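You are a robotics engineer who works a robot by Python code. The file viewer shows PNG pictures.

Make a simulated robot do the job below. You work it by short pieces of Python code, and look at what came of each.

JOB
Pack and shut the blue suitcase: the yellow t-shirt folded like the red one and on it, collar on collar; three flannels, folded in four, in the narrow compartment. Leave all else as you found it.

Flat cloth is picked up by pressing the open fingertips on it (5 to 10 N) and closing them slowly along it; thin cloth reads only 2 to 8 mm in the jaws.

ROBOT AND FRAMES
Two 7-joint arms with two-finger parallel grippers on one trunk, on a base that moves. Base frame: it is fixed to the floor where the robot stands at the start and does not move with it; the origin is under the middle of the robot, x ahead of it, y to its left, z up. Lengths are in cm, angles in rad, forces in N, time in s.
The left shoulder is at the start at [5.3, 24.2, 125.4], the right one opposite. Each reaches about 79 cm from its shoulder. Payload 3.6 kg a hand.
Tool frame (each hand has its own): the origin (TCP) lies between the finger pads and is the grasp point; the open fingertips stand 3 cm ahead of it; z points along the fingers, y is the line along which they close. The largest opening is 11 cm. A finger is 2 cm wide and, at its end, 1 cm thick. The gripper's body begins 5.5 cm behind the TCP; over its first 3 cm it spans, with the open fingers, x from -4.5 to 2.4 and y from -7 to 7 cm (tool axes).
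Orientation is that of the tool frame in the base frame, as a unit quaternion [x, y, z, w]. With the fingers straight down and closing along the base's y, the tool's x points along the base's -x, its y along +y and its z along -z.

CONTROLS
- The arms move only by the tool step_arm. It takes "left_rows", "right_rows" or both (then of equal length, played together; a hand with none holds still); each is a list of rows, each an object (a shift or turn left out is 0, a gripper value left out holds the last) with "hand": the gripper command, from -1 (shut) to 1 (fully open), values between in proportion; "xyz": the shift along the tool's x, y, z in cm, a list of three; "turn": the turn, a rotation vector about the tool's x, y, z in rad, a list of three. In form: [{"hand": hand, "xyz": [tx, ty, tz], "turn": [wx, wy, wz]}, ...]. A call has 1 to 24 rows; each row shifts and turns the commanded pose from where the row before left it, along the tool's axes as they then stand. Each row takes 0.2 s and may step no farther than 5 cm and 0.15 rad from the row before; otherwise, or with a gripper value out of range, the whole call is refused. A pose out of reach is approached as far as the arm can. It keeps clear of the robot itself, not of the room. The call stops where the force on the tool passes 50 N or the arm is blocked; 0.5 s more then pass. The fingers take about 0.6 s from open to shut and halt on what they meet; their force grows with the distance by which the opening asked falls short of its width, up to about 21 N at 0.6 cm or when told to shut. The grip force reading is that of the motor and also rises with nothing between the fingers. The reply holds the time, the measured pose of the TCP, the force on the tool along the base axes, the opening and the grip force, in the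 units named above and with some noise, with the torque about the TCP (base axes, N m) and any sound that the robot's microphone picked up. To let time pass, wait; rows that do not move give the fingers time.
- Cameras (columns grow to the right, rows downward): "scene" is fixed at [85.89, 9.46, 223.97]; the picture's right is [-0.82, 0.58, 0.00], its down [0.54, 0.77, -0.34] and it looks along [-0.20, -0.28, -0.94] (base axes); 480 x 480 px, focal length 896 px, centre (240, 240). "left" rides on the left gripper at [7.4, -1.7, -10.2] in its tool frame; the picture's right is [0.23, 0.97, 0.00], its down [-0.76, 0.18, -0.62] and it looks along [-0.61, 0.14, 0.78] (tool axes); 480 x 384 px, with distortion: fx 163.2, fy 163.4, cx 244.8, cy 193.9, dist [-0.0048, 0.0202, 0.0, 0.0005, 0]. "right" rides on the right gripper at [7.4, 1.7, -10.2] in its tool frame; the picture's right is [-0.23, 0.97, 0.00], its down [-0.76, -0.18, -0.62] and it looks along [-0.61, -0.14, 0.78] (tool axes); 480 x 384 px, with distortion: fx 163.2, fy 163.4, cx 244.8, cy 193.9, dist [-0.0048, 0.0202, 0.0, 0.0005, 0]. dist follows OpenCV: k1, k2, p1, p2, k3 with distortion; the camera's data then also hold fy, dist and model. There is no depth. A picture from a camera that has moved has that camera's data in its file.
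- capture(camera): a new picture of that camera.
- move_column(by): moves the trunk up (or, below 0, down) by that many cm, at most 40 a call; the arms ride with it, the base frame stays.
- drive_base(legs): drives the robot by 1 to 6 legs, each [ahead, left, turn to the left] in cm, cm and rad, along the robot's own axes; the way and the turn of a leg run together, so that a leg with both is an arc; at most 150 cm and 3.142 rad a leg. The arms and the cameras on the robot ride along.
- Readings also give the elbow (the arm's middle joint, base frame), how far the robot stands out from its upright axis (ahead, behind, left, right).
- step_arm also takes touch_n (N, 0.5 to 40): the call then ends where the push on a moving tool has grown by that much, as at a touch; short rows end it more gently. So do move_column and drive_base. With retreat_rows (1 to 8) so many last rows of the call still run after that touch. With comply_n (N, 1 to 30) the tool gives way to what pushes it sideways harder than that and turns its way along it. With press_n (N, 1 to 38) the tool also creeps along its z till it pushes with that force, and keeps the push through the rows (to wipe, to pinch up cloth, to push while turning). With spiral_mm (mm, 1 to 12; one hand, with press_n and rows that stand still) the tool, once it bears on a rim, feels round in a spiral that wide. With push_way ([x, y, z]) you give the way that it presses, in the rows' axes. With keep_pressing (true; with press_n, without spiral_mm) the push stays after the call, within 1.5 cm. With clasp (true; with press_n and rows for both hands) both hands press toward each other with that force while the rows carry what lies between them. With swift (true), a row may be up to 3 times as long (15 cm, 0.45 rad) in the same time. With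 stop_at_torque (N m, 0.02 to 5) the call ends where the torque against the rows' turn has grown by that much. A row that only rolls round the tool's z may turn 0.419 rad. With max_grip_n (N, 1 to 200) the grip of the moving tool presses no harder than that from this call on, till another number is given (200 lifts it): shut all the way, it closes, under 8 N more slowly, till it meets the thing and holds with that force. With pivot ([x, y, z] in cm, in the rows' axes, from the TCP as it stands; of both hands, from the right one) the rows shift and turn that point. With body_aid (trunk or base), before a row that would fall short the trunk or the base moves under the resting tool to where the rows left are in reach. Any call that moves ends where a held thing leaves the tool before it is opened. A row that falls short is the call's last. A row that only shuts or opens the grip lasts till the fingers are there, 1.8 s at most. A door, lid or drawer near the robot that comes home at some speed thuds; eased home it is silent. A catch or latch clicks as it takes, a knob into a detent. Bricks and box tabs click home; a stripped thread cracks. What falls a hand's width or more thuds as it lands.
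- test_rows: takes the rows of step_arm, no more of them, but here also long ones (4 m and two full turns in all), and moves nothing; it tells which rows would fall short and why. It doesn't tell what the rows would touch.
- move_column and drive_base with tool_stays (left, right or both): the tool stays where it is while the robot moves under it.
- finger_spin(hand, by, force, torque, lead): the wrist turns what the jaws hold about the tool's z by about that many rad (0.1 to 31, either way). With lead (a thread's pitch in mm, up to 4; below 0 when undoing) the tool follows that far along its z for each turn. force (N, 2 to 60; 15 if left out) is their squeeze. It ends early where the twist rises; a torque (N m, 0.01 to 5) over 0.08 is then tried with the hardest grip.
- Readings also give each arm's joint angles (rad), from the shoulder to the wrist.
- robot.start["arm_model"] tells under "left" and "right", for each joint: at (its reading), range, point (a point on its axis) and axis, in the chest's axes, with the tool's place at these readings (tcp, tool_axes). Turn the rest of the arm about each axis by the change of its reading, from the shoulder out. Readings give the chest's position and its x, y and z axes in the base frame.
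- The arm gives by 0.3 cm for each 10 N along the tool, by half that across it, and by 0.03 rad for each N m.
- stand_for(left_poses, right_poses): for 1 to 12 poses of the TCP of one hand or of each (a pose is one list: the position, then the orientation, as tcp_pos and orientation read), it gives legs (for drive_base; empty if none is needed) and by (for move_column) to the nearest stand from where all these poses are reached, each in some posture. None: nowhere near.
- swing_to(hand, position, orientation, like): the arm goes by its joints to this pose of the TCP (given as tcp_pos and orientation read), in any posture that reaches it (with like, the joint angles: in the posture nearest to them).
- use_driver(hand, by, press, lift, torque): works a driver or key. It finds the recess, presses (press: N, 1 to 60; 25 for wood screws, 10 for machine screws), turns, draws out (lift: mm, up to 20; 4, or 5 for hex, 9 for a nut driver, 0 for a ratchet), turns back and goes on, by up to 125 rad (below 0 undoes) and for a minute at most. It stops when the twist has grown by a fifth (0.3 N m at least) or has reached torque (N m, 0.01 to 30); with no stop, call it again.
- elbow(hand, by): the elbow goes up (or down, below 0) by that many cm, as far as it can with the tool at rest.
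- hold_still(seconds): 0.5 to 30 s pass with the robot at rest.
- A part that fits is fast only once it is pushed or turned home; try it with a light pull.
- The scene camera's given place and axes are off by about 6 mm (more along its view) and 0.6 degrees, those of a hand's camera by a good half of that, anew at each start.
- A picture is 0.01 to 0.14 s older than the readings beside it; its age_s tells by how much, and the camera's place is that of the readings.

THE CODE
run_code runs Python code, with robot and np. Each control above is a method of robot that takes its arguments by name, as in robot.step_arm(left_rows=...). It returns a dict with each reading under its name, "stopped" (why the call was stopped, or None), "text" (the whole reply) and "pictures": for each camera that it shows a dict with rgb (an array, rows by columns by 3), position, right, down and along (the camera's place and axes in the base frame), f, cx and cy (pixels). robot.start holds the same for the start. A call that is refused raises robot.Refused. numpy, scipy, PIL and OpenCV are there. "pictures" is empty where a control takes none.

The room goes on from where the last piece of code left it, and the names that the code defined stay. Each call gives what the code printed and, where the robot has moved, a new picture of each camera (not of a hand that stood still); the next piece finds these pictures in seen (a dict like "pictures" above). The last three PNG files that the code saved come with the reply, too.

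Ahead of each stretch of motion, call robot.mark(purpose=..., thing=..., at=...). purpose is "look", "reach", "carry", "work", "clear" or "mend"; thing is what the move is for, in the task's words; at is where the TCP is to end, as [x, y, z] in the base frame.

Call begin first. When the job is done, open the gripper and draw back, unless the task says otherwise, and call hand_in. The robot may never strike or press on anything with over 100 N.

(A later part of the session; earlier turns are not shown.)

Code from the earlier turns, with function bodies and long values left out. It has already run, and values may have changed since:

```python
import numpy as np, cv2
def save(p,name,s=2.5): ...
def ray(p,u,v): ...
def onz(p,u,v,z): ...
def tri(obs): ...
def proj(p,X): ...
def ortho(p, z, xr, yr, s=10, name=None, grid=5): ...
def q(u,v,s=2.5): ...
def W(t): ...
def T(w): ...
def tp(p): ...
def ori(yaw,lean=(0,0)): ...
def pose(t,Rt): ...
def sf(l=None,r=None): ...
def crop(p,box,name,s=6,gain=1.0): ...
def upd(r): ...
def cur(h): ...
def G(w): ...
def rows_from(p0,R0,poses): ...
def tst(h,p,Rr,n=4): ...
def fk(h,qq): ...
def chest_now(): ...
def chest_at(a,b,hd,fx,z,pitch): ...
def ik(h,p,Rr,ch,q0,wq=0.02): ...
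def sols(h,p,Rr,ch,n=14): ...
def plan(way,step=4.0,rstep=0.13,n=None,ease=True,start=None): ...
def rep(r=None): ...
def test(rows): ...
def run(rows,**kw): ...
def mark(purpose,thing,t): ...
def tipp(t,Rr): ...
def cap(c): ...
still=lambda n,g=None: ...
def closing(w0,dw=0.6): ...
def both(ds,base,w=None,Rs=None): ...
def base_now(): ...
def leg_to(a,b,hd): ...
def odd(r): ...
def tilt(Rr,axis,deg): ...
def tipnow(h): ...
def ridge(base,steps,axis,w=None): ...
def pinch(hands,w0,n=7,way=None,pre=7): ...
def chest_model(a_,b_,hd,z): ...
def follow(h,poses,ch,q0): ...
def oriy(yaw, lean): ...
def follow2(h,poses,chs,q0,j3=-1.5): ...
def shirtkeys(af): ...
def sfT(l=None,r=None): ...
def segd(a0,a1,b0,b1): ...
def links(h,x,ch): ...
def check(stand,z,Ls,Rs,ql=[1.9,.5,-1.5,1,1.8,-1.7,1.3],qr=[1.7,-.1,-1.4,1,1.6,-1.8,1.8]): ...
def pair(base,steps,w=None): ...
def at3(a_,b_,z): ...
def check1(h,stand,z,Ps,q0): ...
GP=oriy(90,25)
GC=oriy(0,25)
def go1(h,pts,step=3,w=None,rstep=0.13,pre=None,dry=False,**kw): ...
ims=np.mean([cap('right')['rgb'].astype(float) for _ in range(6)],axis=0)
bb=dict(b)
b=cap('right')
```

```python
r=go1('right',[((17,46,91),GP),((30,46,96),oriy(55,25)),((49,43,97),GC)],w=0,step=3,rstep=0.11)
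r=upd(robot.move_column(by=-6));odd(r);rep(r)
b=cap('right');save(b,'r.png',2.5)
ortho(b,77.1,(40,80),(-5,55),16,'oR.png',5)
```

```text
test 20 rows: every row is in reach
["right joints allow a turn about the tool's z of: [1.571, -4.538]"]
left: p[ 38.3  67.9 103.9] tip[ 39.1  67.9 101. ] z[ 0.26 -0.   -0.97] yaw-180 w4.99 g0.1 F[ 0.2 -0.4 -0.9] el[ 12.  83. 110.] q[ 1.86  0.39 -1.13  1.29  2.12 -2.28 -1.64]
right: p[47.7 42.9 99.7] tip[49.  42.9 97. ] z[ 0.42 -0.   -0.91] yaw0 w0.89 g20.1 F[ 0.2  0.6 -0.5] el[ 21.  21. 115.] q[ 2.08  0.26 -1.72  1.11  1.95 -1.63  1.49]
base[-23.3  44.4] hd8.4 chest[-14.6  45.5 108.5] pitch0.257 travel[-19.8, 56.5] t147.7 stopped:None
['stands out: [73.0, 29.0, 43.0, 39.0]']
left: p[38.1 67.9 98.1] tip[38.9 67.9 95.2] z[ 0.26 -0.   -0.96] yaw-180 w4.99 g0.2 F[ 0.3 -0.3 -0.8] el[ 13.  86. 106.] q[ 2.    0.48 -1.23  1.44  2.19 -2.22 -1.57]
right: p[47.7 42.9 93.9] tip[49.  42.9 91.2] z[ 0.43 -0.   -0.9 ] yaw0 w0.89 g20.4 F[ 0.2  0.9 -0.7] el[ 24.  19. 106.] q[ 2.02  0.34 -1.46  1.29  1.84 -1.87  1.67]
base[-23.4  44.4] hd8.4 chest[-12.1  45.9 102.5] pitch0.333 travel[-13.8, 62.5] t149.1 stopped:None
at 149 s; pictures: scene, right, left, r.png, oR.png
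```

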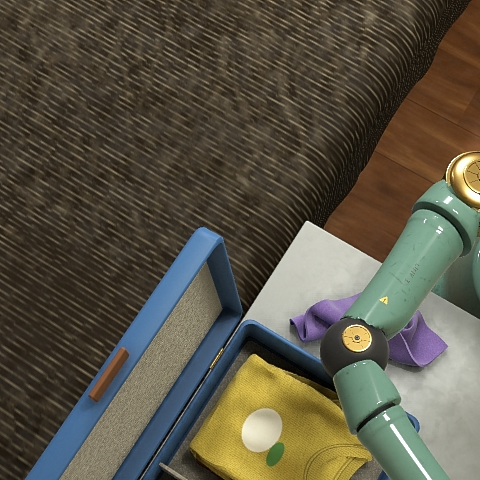

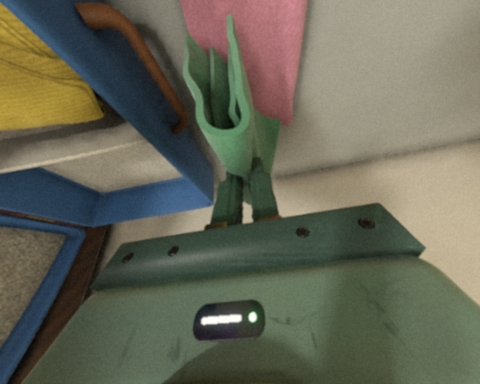

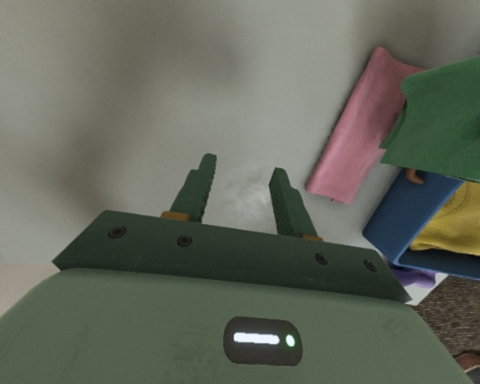

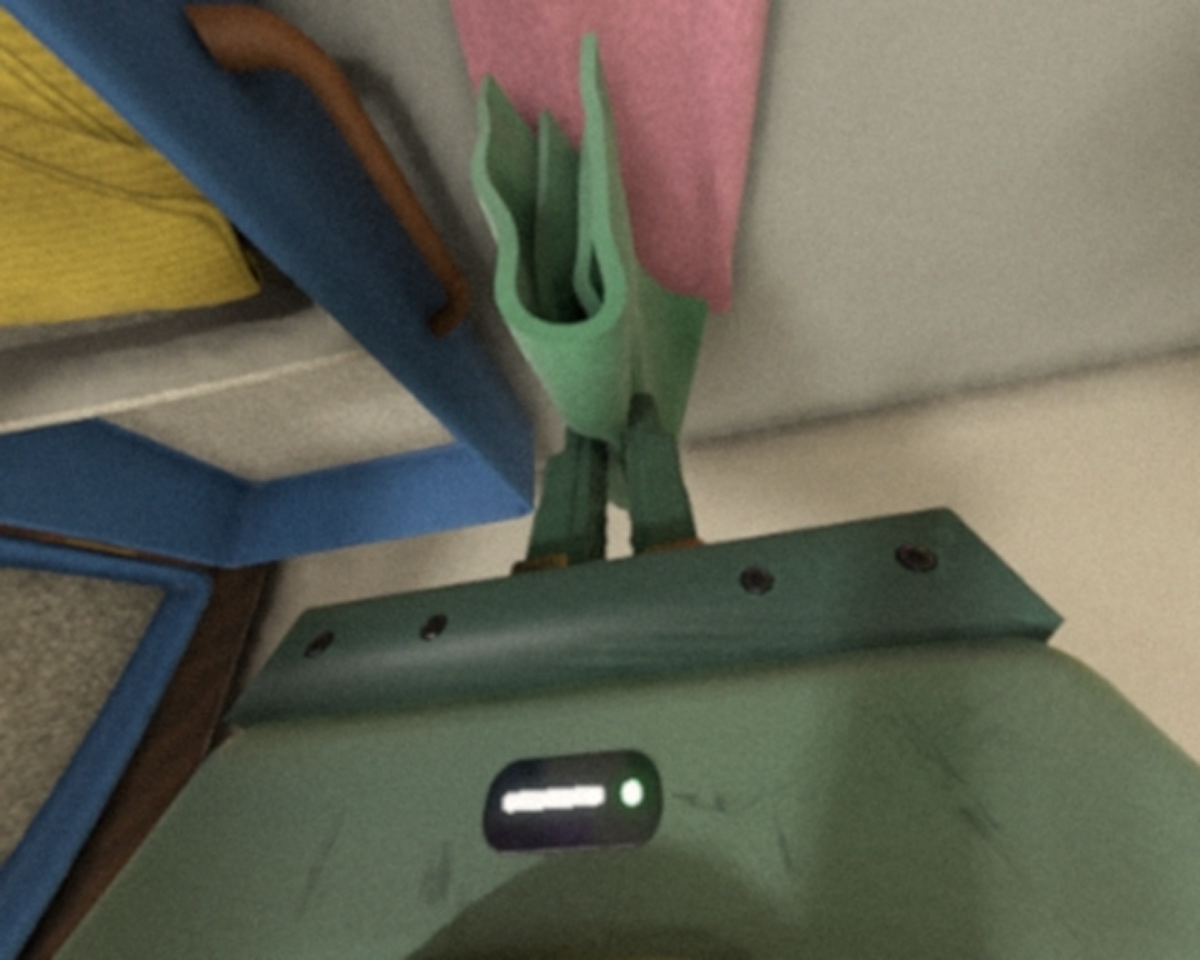

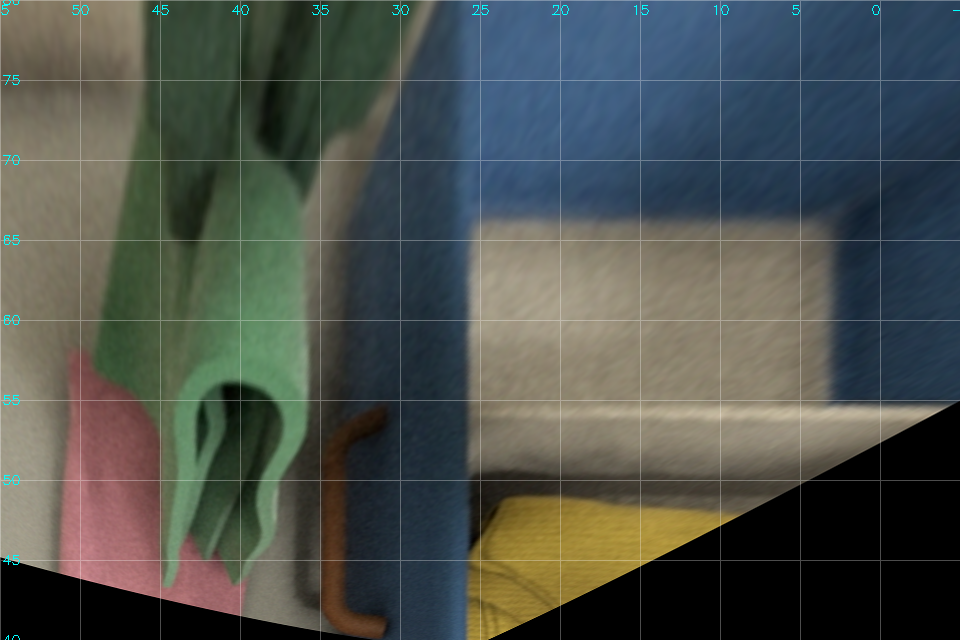

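```python
def tb(deg): return tilt(GC,[1,0,0],-deg)
def brush(a_,zend,bend,low=None):
    P=[((a_,40.5,91.2),GC),((a_,33,90.7),tb(3)),((a_,28,89),tb(9)),((a_,24.3,zend+5.7),tb(14))]
    if bend<15: P+=[((a_,20,zend+2.3),tb(16)),((a_,14,zend+0.8),tb(16))]
    return P+[((a_,bend,zend),tb(16))]
r=go1('right',brush(58.2,79.9,6.6),w=0,step=1.8)
b=cap('right');save(b,'r.png',2.5)
```

```text
test 30 rows: every row is in reach
["right joints allow a turn about the tool's z of: [1.92, -4.014]"]
["right joints allow a turn about the tool's z of: [2.269, -3.665]"]
left: p[38.2 67.9 97.9] tip[39.  67.9 95. ] z[ 0.26 -0.   -0.97] yaw-180 w4.99 g0.1 F[ 0.  -0.2 -0.7] el[ 13.  86. 105.] q[ 2.    0.47 -1.23  1.44  2.19 -2.22 -1.57]
right: p[56.8  7.4 82.2] tip[58.1  6.6 79.6] z[ 0.42 -0.25 -0.87] yaw7 w0.89 g20.0 F[0.6 1.1 0. ] el[20.  7. 99.] q[ 1.79  0.75 -1.43  0.91  1.5  -1.46  0.72]
base[-23.3  44.4] hd8.4 chest[-11.9  45.9 102.4] pitch0.335 travel[-13.8, 62.5] t157.6 stopped:None
at 158 s; pictures: scene, right, r.png
```

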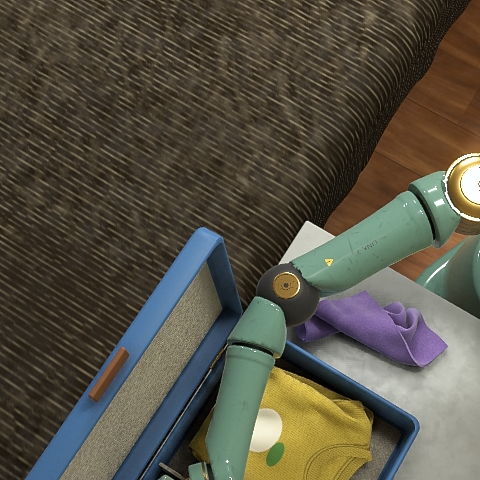

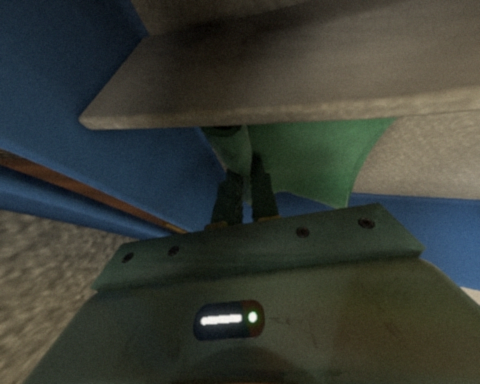

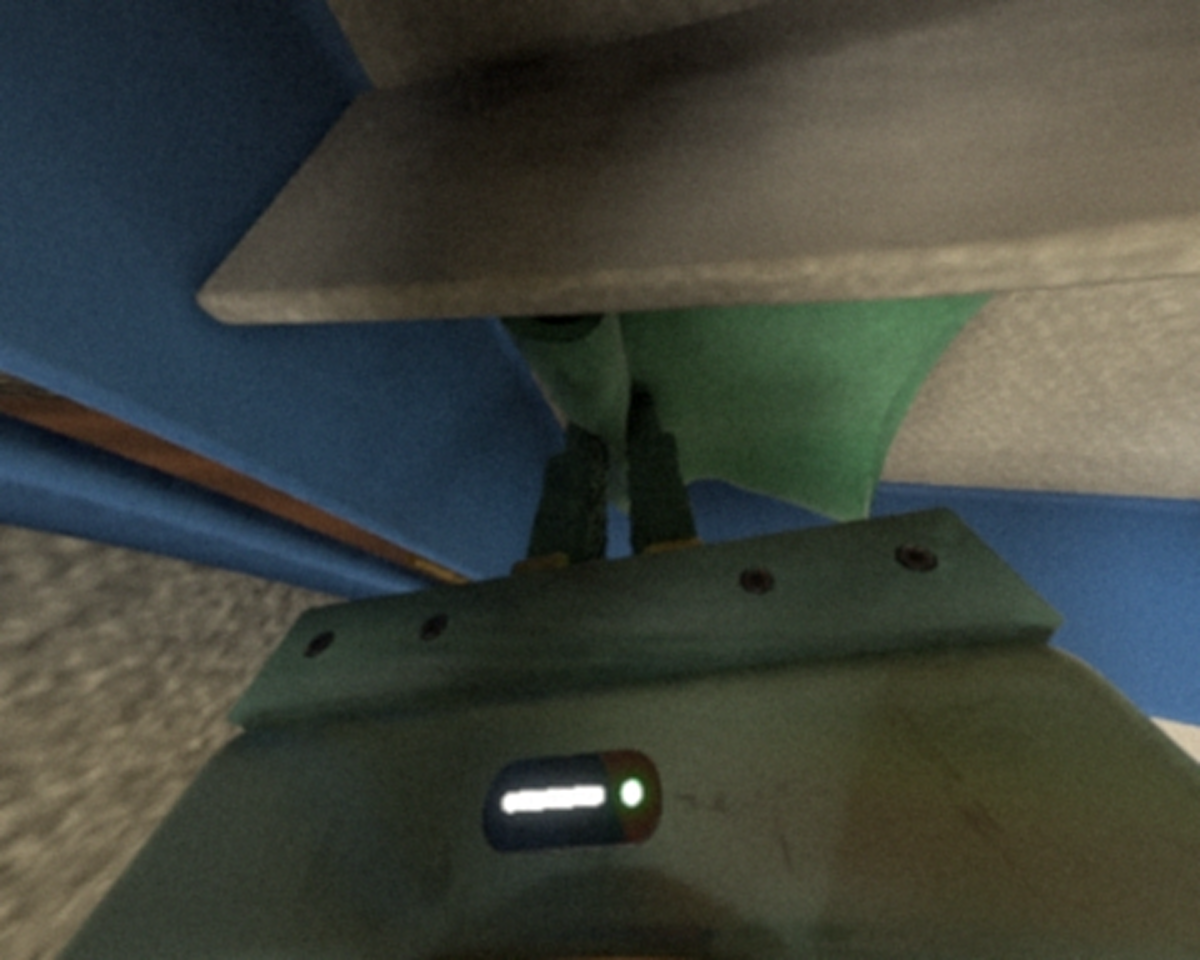

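```python
mark('clear','green flannel',(55,20,98))
r=go1('right',[((57.3,7.0,85),tb(16)),((56.5,19,95),tilt(oriy(0,14),[1,0,0],-8))],w=4.5,pre=still(2,G(4)))
b=cap('right');save(b,'r.png',2.5)
ortho(b,78.8,(42,72),(-3,37),24,'oR.png',5)
```

```text
test 11 rows: every row is in reach
["right joints allow a turn about the tool's z of: [2.094, -3.84]"]
left: p[38.3 67.9 97.9] tip[39.  67.9 95. ] z[ 0.26 -0.   -0.97] yaw-180 w4.99 g0.2 F[ 0.1 -0.3 -0.9] el[ 13.  86. 105.] q[ 1.99  0.47 -1.23  1.44  2.19 -2.22 -1.57]
right: p[55.8 19.5 97.9] tip[56.5 19.  95. ] z[ 0.24 -0.14 -0.96] yaw2 w4.46 g0.1 F[0.4 0.1 0.2] el[ 24.  18. 108.] q[ 2.1   0.38 -1.35  0.5   1.89 -2.04  0.89]
base[-23.3  44.4] hd8.4 chest[-12.   45.9 102.5] pitch0.334 travel[-13.8, 62.5] t160.5 stopped:None
at 161 s; pictures: scene, right, r.png, oR.png
```

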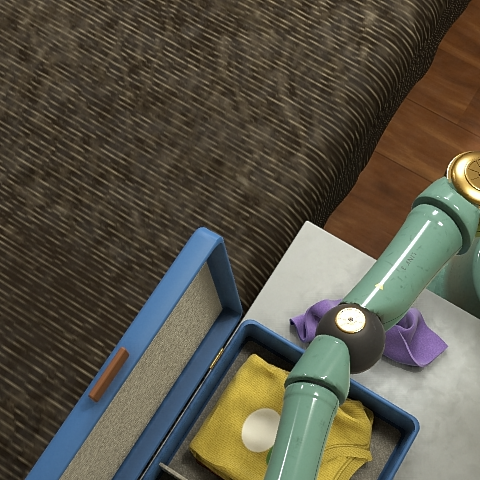

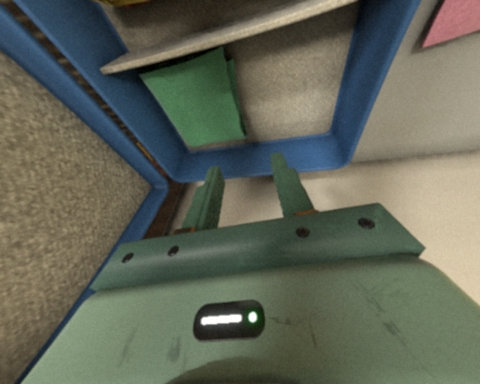

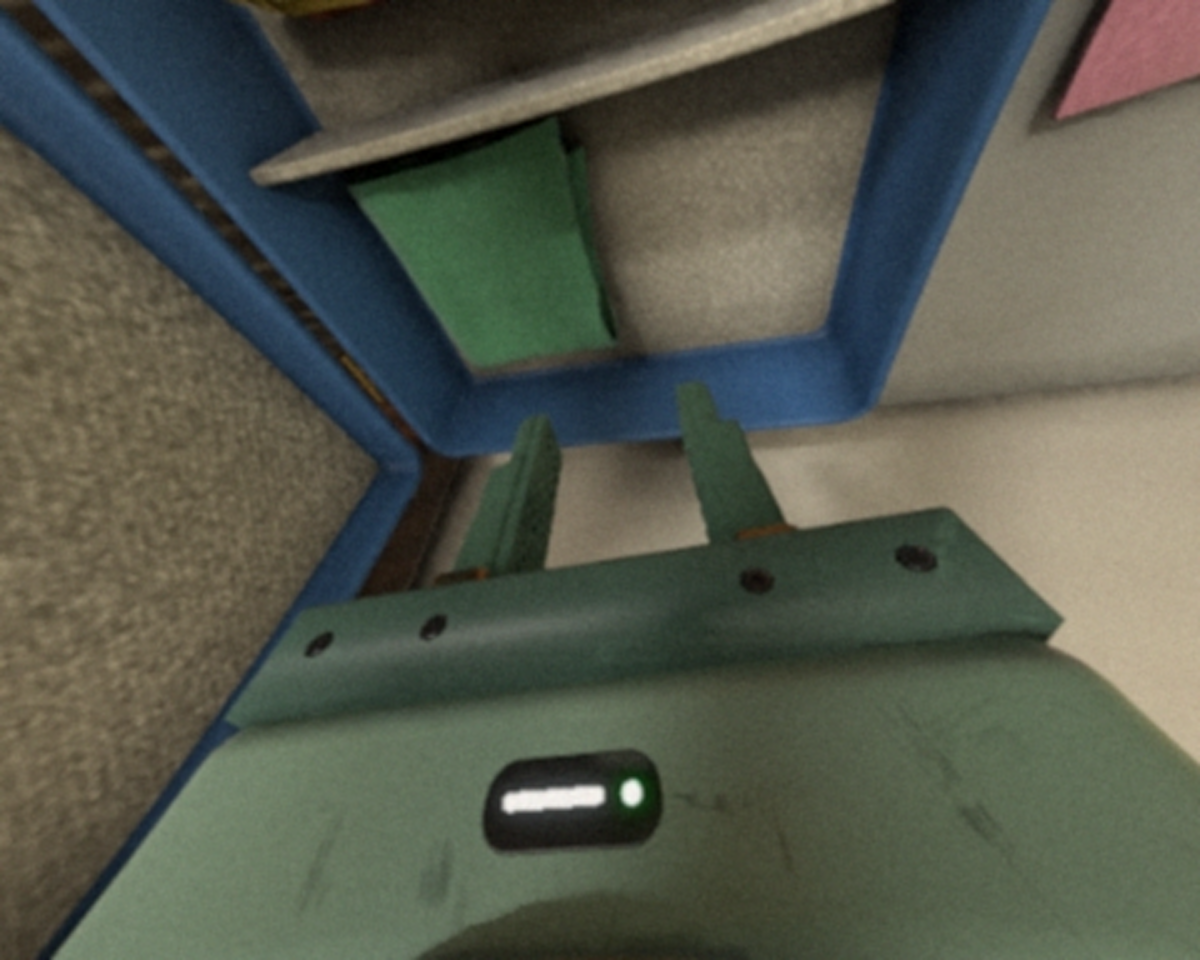

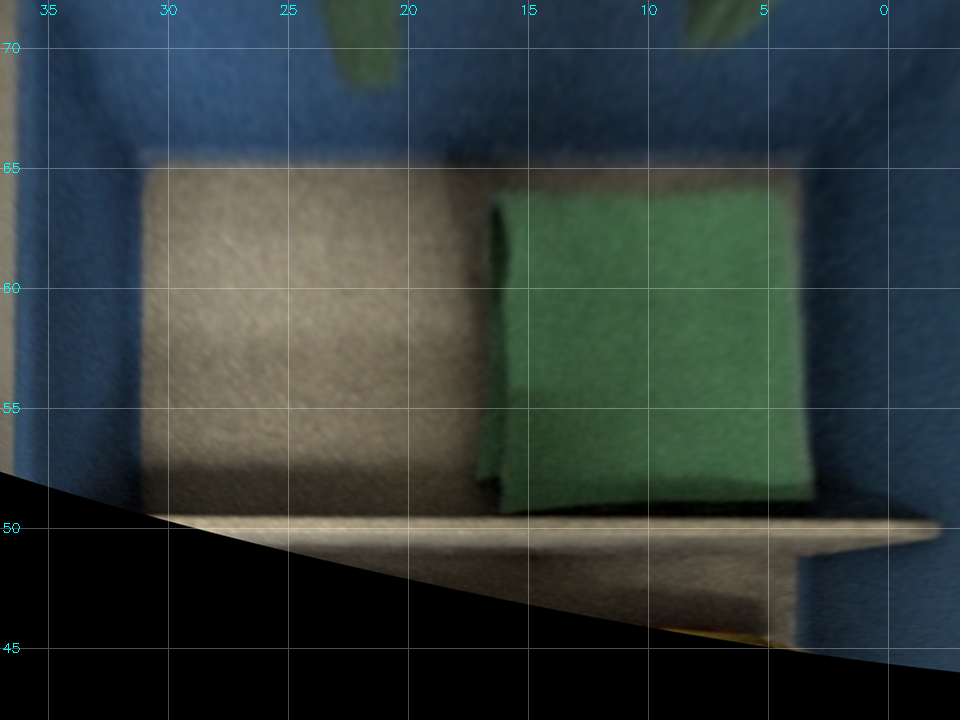

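```python
mark('reach','pink flannel',(35,50,81))
r=go1('right',[((31,27,96),oriy(0,8))],w=4.5,step=3.5)
b=cap('right');save(b,'r.png',2.5)
ortho(b,80,(15,55),(-3,37),24,'oR.png',5)
```

```text
test 9 rows: every row is in reach
["right joints allow a turn about the tool's z of: [1.571, -5.411]"]
left: p[38.3 67.9 97.9] tip[39.  67.9 95. ] z[ 0.26 -0.   -0.97] yaw-180 w4.99 g0.0 F[-0.3 -0.4 -0.6] el[ 13.  86. 105.] q[ 2.    0.47 -1.23  1.44  2.19 -2.22 -1.57]
right: p[30.6 26.9 99. ] tip[31.  26.9 96.1] z[ 0.14 -0.   -0.99] yaw0 w4.46 g0.0 F[ 0.5 -0.1  0. ] el[ 16.   2. 111.] q[ 2.34  0.93 -1.57  1.96  2.57 -2.17  1.94]
base[-23.3  44.4] hd8.4 chest[-11.9  45.9 102.4] pitch0.336 travel[-13.8, 62.5] t162.9 stopped:None
at 163 s; pictures: scene, right, r.png, oR.png
```

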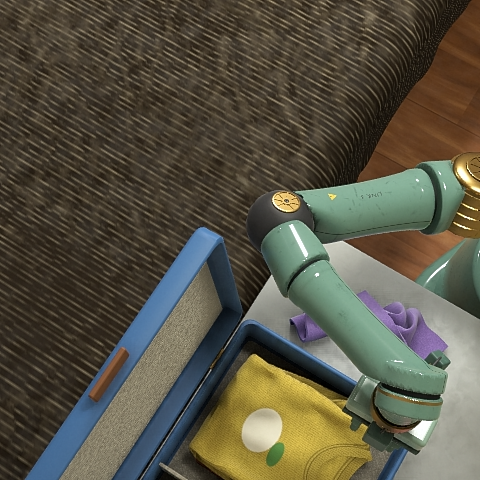

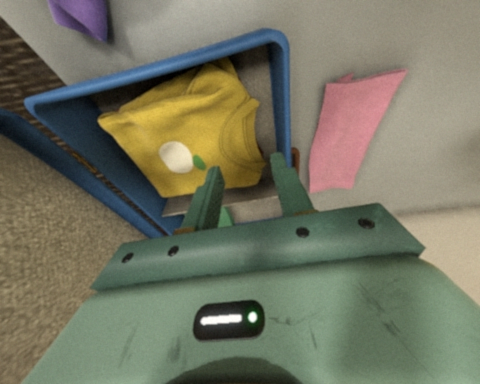

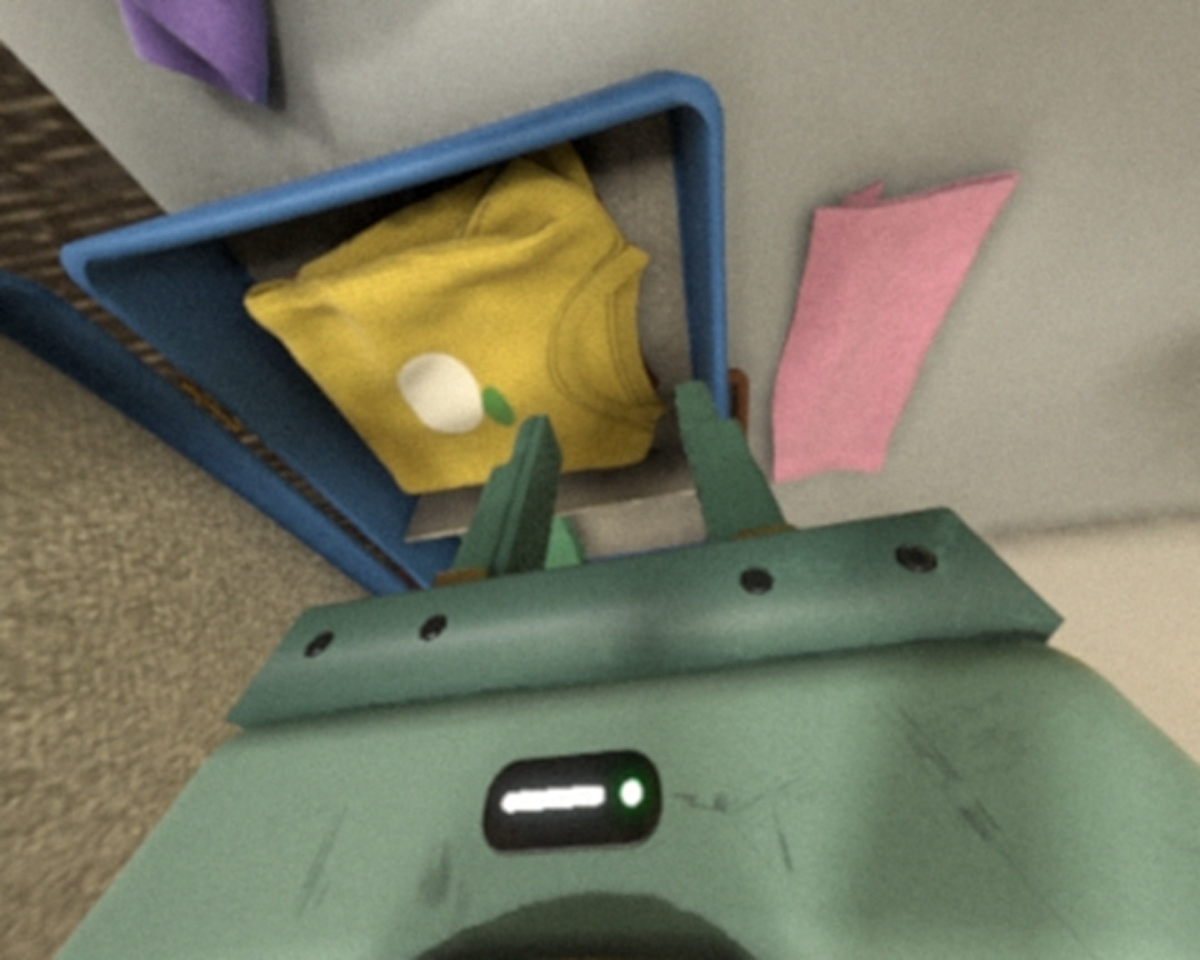

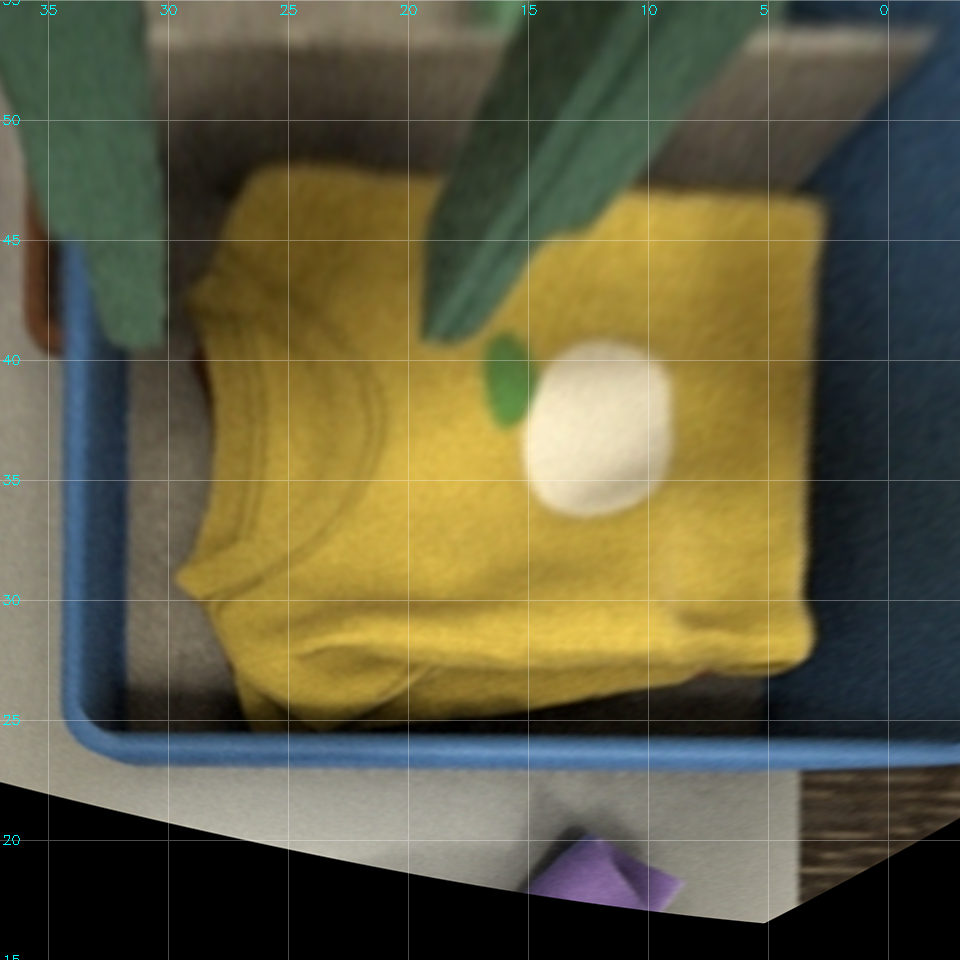

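```python
mark('mend','pink flannel',(53,49,81))
QL=oriy(0,30);QR=oriy(0,22)
B4={'left':(np.array([36,50.3,77.0]),QL),'right':(np.array([54,49.2,76.9]),QR)}
rows=plan({'left':[(tipp((36,66,95),oriy(-95,0)),oriy(-95,0),4.2),(tipp((34,52,87),QL),QL,4.2)],
           'right':[(tipp((44,38,94),oriy(0,16)),oriy(0,16),4.2),(tipp((52,49,87),QR),QR,4.2)]},step=3.5)
if test(rows): r=run(rows)
a=cap('left');b=cap('right')
ortho(a,77.2,(25,65),(30,70),20,'oL.png',5);ortho(b,77.2,(30,70),(30,70),20,'oR.png',5)
m4=np.mean([B4[h][0] for h in B4],axis=0)
def at4(a_,b_,h_): return np.array([a_,b_,76.6+h_])-m4
up4=[(at4(45,49.5,5),0,0),(at4(42,48,13),-8,0),(at4(30,50,14.5),-55,0),(at4(20,51.5,12.6),-87,0)]
dn4=[(at4(24,51.5,11),-87,0),(at4(28,51.5,9),-87,0),(at4(32.5,51.5,5.8),-87,0),(at4(36,51.5,3.2),-87,0),(at4(38,51.5,1.8),-87,0)]
test(plan(pair(B4,[((0,0,0),0,0)]+up4+dn4)))
```

```text
test 29 rows: every row is in reach
["left joints allow a turn about the tool's z of: [3.491, -3.491]", "right joints allow a turn about the tool's z of: [1.745, -5.061]"]
["left joints allow a turn about the tool's z of: [4.887, -1.571]", "right joints allow a turn about the tool's z of: [1.571, -4.363]"]
left: p[32.3 52.1 89.6] tip[33.8 52.1 87. ] z[ 0.5  -0.   -0.87] yaw-0 w4.18 g0.0 F[-0.3 -1.1 -1.6] el[ 13.  77. 117.] q[ 2.44  0.19 -2.01  1.85  1.8  -1.26  1.91]
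right: p[50.9 49.1 89.9] tip[52.  49.1 87.1] z[ 0.37  0.   -0.93] yaw-0 w4.18 g0.1 F[ 0.2  0.5 -0.1] el[ 24.  28. 104.] q[ 1.96  0.04 -1.45  0.81  1.78 -1.77  1.46]
base[-23.3  44.4] hd8.4 chest[-11.9  45.9 102.5] pitch0.335 travel[-13.8, 62.5] t170.5 stopped:None
test 29 rows: right hand would fall short: row 11, 12, 13 (row 11: joint 1, 5, 7 at its end (1 is at the shoulder); short by 3.1 cm and 0.157 rad; the last pose is in reach with the trunk moved by -5.0 cm; with body_aid the robot looks for a place from which the rows are in reach)
at 170 s; pictures: scene, right, left, oL.png, oR.png
```

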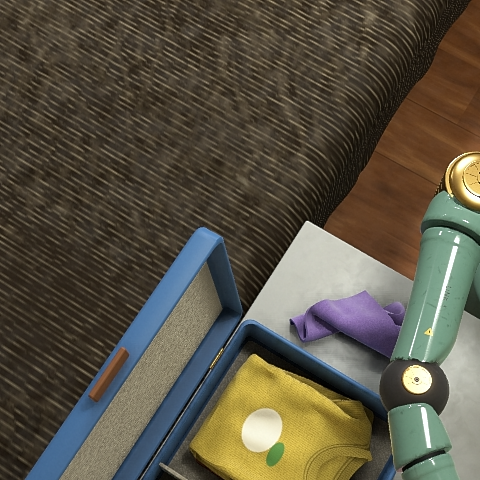

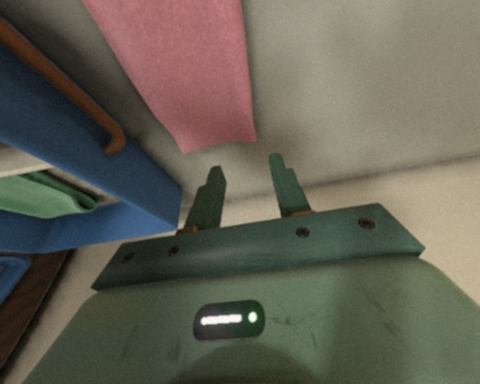

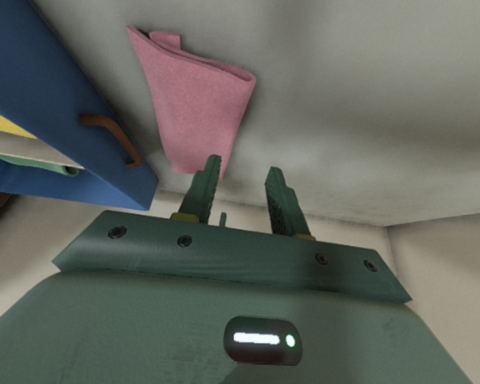

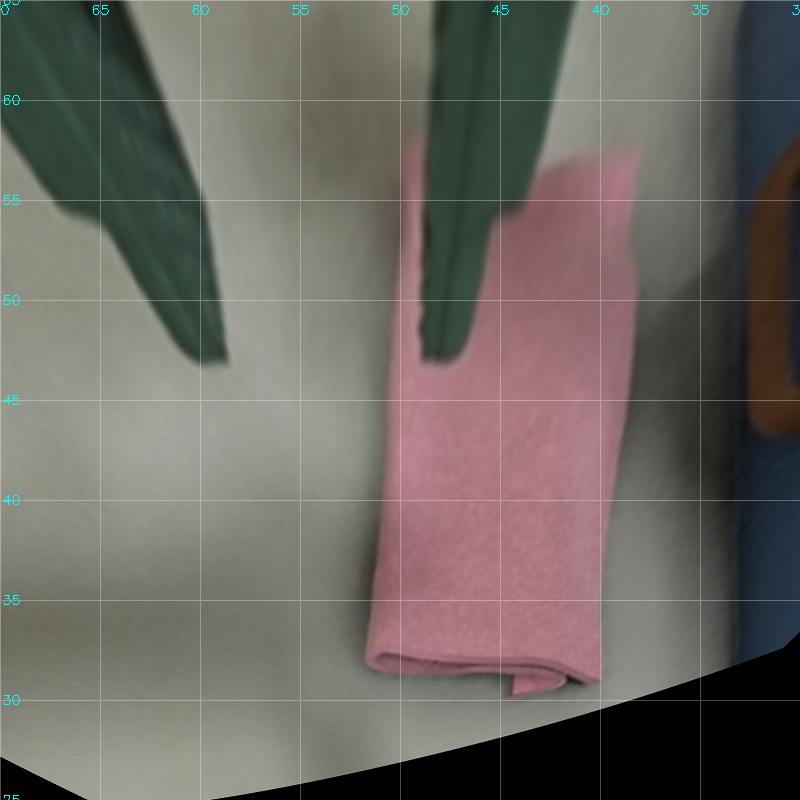

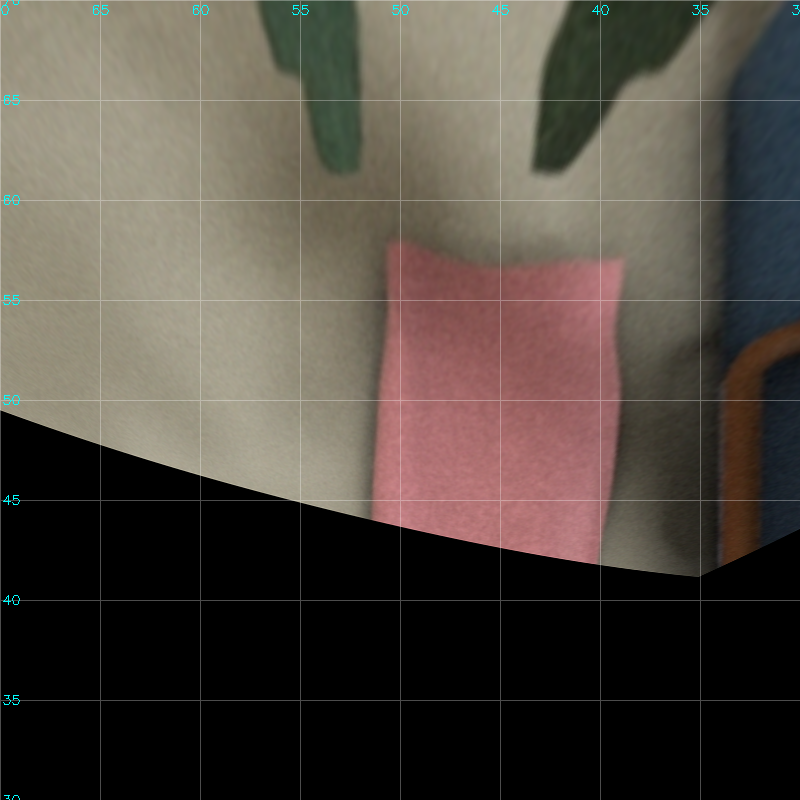

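```python
B4={'left':(np.array([36,50.0,77.0]),QL),'right':(np.array([54,49.45,76.9]),QR)}
m4=np.mean([B4[h][0] for h in B4],axis=0)
YW=-50;dv=np.array([np.sin(np.radians(-YW)),np.cos(np.radians(-YW))]);s0=np.array([24.5,48])
def ln(s,h_): return (at4(*(s0+s*dv),h_),YW,0)
up4=[(at4(45,49,5),0,0),(at4(41,47,13),-8,0),(at4(31,47,14),-32,0),ln(0,12.8)]
dn4=[ln(4,11.1),ln(8,9),ln(12.5,5.8),ln(16,3.2),ln(18,1.8)]
if test(plan(pair(B4,[((0,0,0),0,0)]+up4+dn4))):
    r=run(plan(pair(B4,[((0,0,3.5),0,0),((0,0,0.7),0,0)]),step=2.5))
    r=run({'left_rows':still(8)+closing(4.2),'right_rows':still(8)+closing(4.2)},press_n=7,push_way=[0.44,0,0.9])
a=cap('left');b=cap('right');save(a,'l.png',2);save(b,'r.png',2)
```

```text
test 23 rows: every row is in reach
["left joints allow a turn about the tool's z of: [4.887, -1.047]", "right joints allow a turn about the tool's z of: [1.745, -4.189]"]
left: p[34.5 50.  80.2] tip[36.  50.1 77.6] z[ 0.5   0.01 -0.87] yaw0 w4.18 g0.1 F[-0.3 -1.  -1.4] el[ 16.  74. 111.] q[ 2.25  0.06 -2.12  1.72  1.58 -1.17  1.99]
right: p[53.  49.4 80.4] tip[54.1 49.4 77.6] z[ 0.38 -0.   -0.92] yaw-0 w4.18 g0.1 F[0.3 0.3 0.1] el[23. 31. 99.] q[ 1.81 -0.05 -1.48  0.59  1.59 -1.52  1.27]
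base[-23.3  44.4] hd8.4 chest[-11.9  45.9 102.5] pitch0.335 travel[-13.8, 62.5] t171.9 stopped:None
["left joints allow a turn about the tool's z of: [4.887, -0.873]", "right joints allow a turn about the tool's z of: [1.745, -4.189]"]
left: p[34.5 49.9 79.5] tip[36.  49.9 76.9] z[ 0.5   0.   -0.86] yaw-0 w0.82 g17.9 F[ 0.2 -0.6  8.2] el[ 16.  74. 110.] q[ 2.22  0.05 -2.12  1.7   1.55 -1.16  2.  ]
right: p[52.8 49.4 79.6] tip[54.  49.4 76.9] z[ 0.39 -0.   -0.92] yaw-0 w0.84 g17.1 F[-0.2 -0.5  8.3] el[23. 31. 99.] q[ 1.79 -0.06 -1.48  0.58  1.57 -1.5   1.27]
base[-23.3  44.4] hd8.4 chest[-12.1  45.8 102.5] pitch0.333 travel[-13.8, 62.5] t176.4 stopped:None
at 176 s; pictures: scene, right, left, l.png, r.png
```

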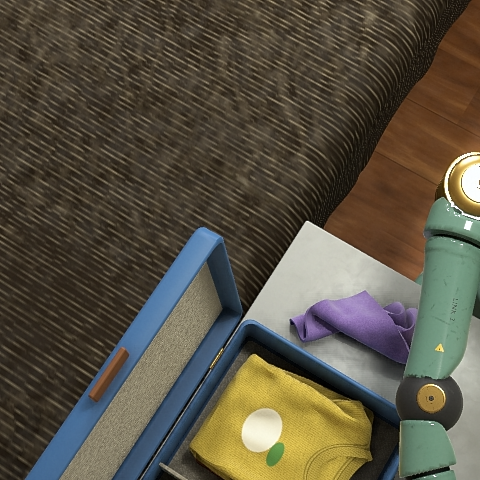

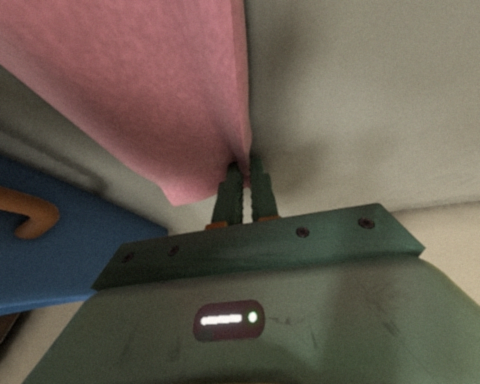

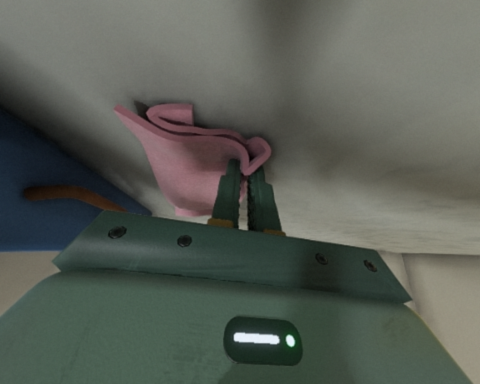

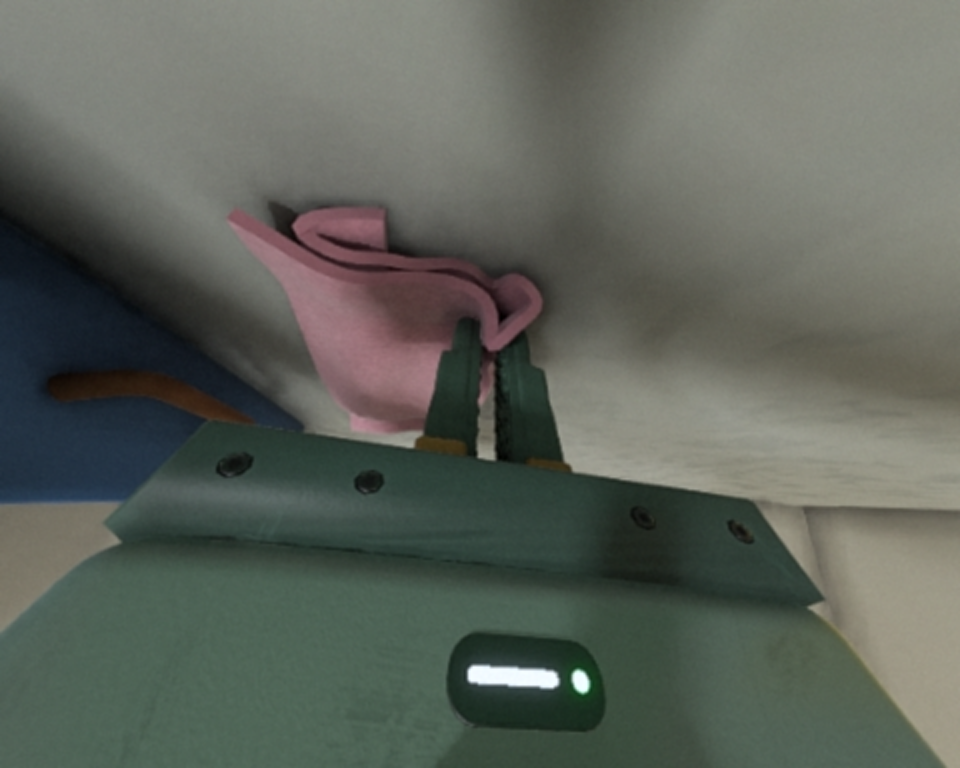

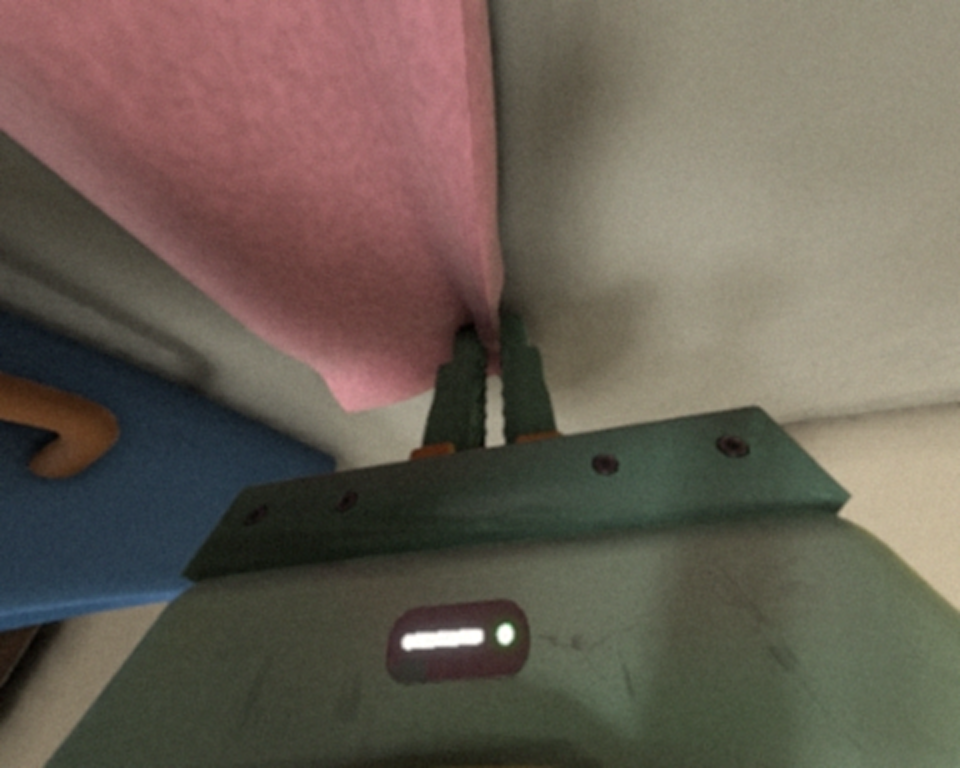

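```python
r=run(plan(pair(B4,[(at4(45,49,5),0,0),(at4(41,47,14),-8,0),(at4(33,47,15.5),-28,0)],w=0),step=2,rstep=0.08))
a=cap('left');b=cap('right');save(a,'l.png',2.5);save(b,'r.png',2)
```

```text
["left joints allow a turn about the tool's z of: [4.712, -1.745]", "right joints allow a turn about the tool's z of: [1.047, -5.934]"]
left: p[24.  52.2 94.5] tip[25.3 51.5 91.9] z[ 0.44 -0.23 -0.87] yaw-28 w0.65 g14.2 F[ 1.6 -2.  -1.6] el[ 10.  84. 117.] q[ 2.48  0.44 -1.82  2.16  1.88 -1.24  1.5 ]
right: p[40.  42.9 94.5] tip[40.9 42.4 91.7] z[ 0.33 -0.17 -0.93] yaw-28 w0.7 g14.2 F[-0.9  1.2 -0.2] el[ 23.  19. 110.] q[ 2.18  0.33 -1.63  1.49  2.17 -2.09  2.47]
base[-23.3  44.4] hd8.4 chest[-11.9  45.9 102.5] pitch0.335 travel[-13.8, 62.5] t179.9 stopped:None
at 180 s; pictures: scene, right, left, l.png, r.png
```

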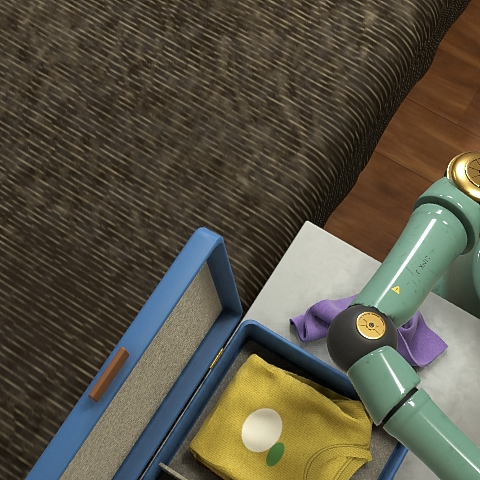

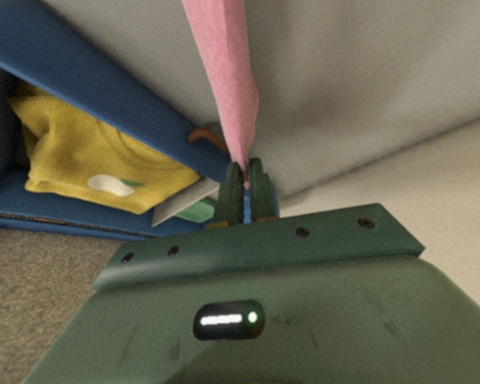

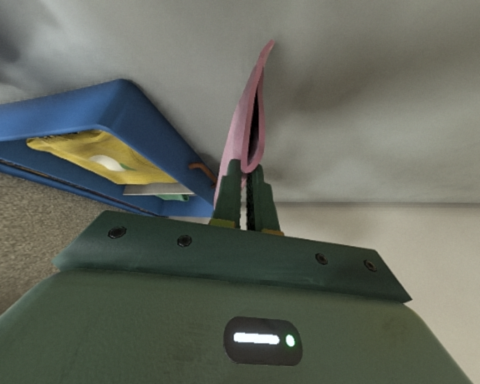

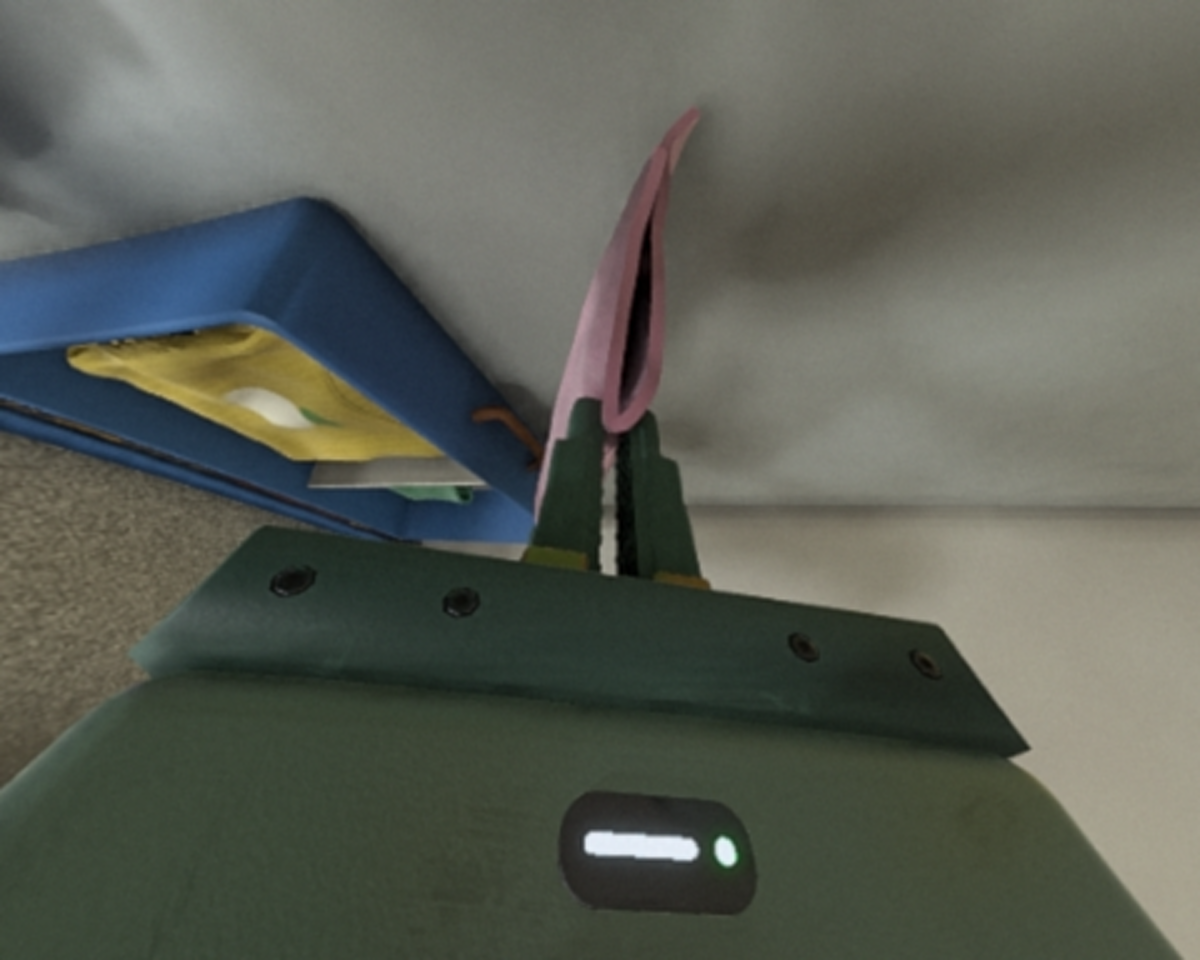

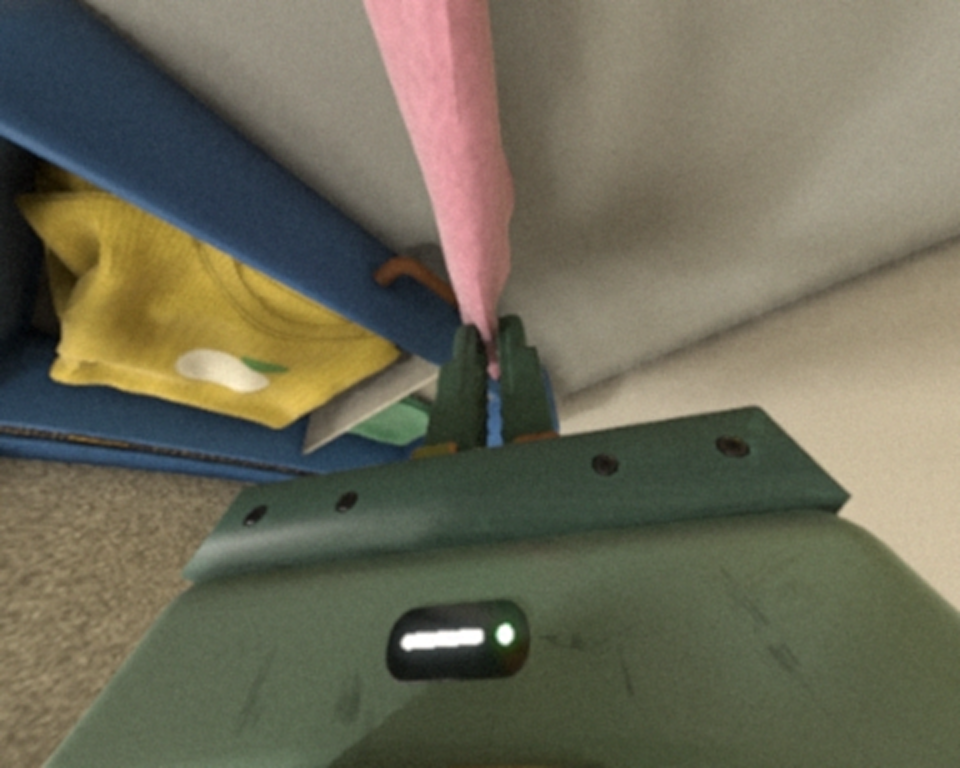

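```python
tl=tipnow('left');tr_=tipnow('right');e=(tr_-tl);e[2]=0;e/=np.linalg.norm(e);nrm=np.array([-e[1],e[0],0])
for off in (-3.6,-4.4,-5.2):
    out=[]
    for u,v in[(697,108),(660,150),(618,432)]:
        o,d=ray(a,*q(u,v));X=o+d*((tl+off*e-o)@e)/(d@e);out.append((round(float((X-tl)@nrm),1),round(float(X[2]-tl[2]),1)))
    print(off,out)
crop(a,(215,25,300,185),'c1.png',6,1.2)
```

```text
-3.6 [(1.1, -13.6), (-0.2, -10.1), (-0.5, 2.3)]
-4.4 [(0.8, -11.7), (-0.4, -8.5), (-0.7, 2.8)]
-5.2 [(0.5, -9.9), (-0.6, -7.0), (-0.8, 3.2)]
at 180 s; pictures: c1.png
```

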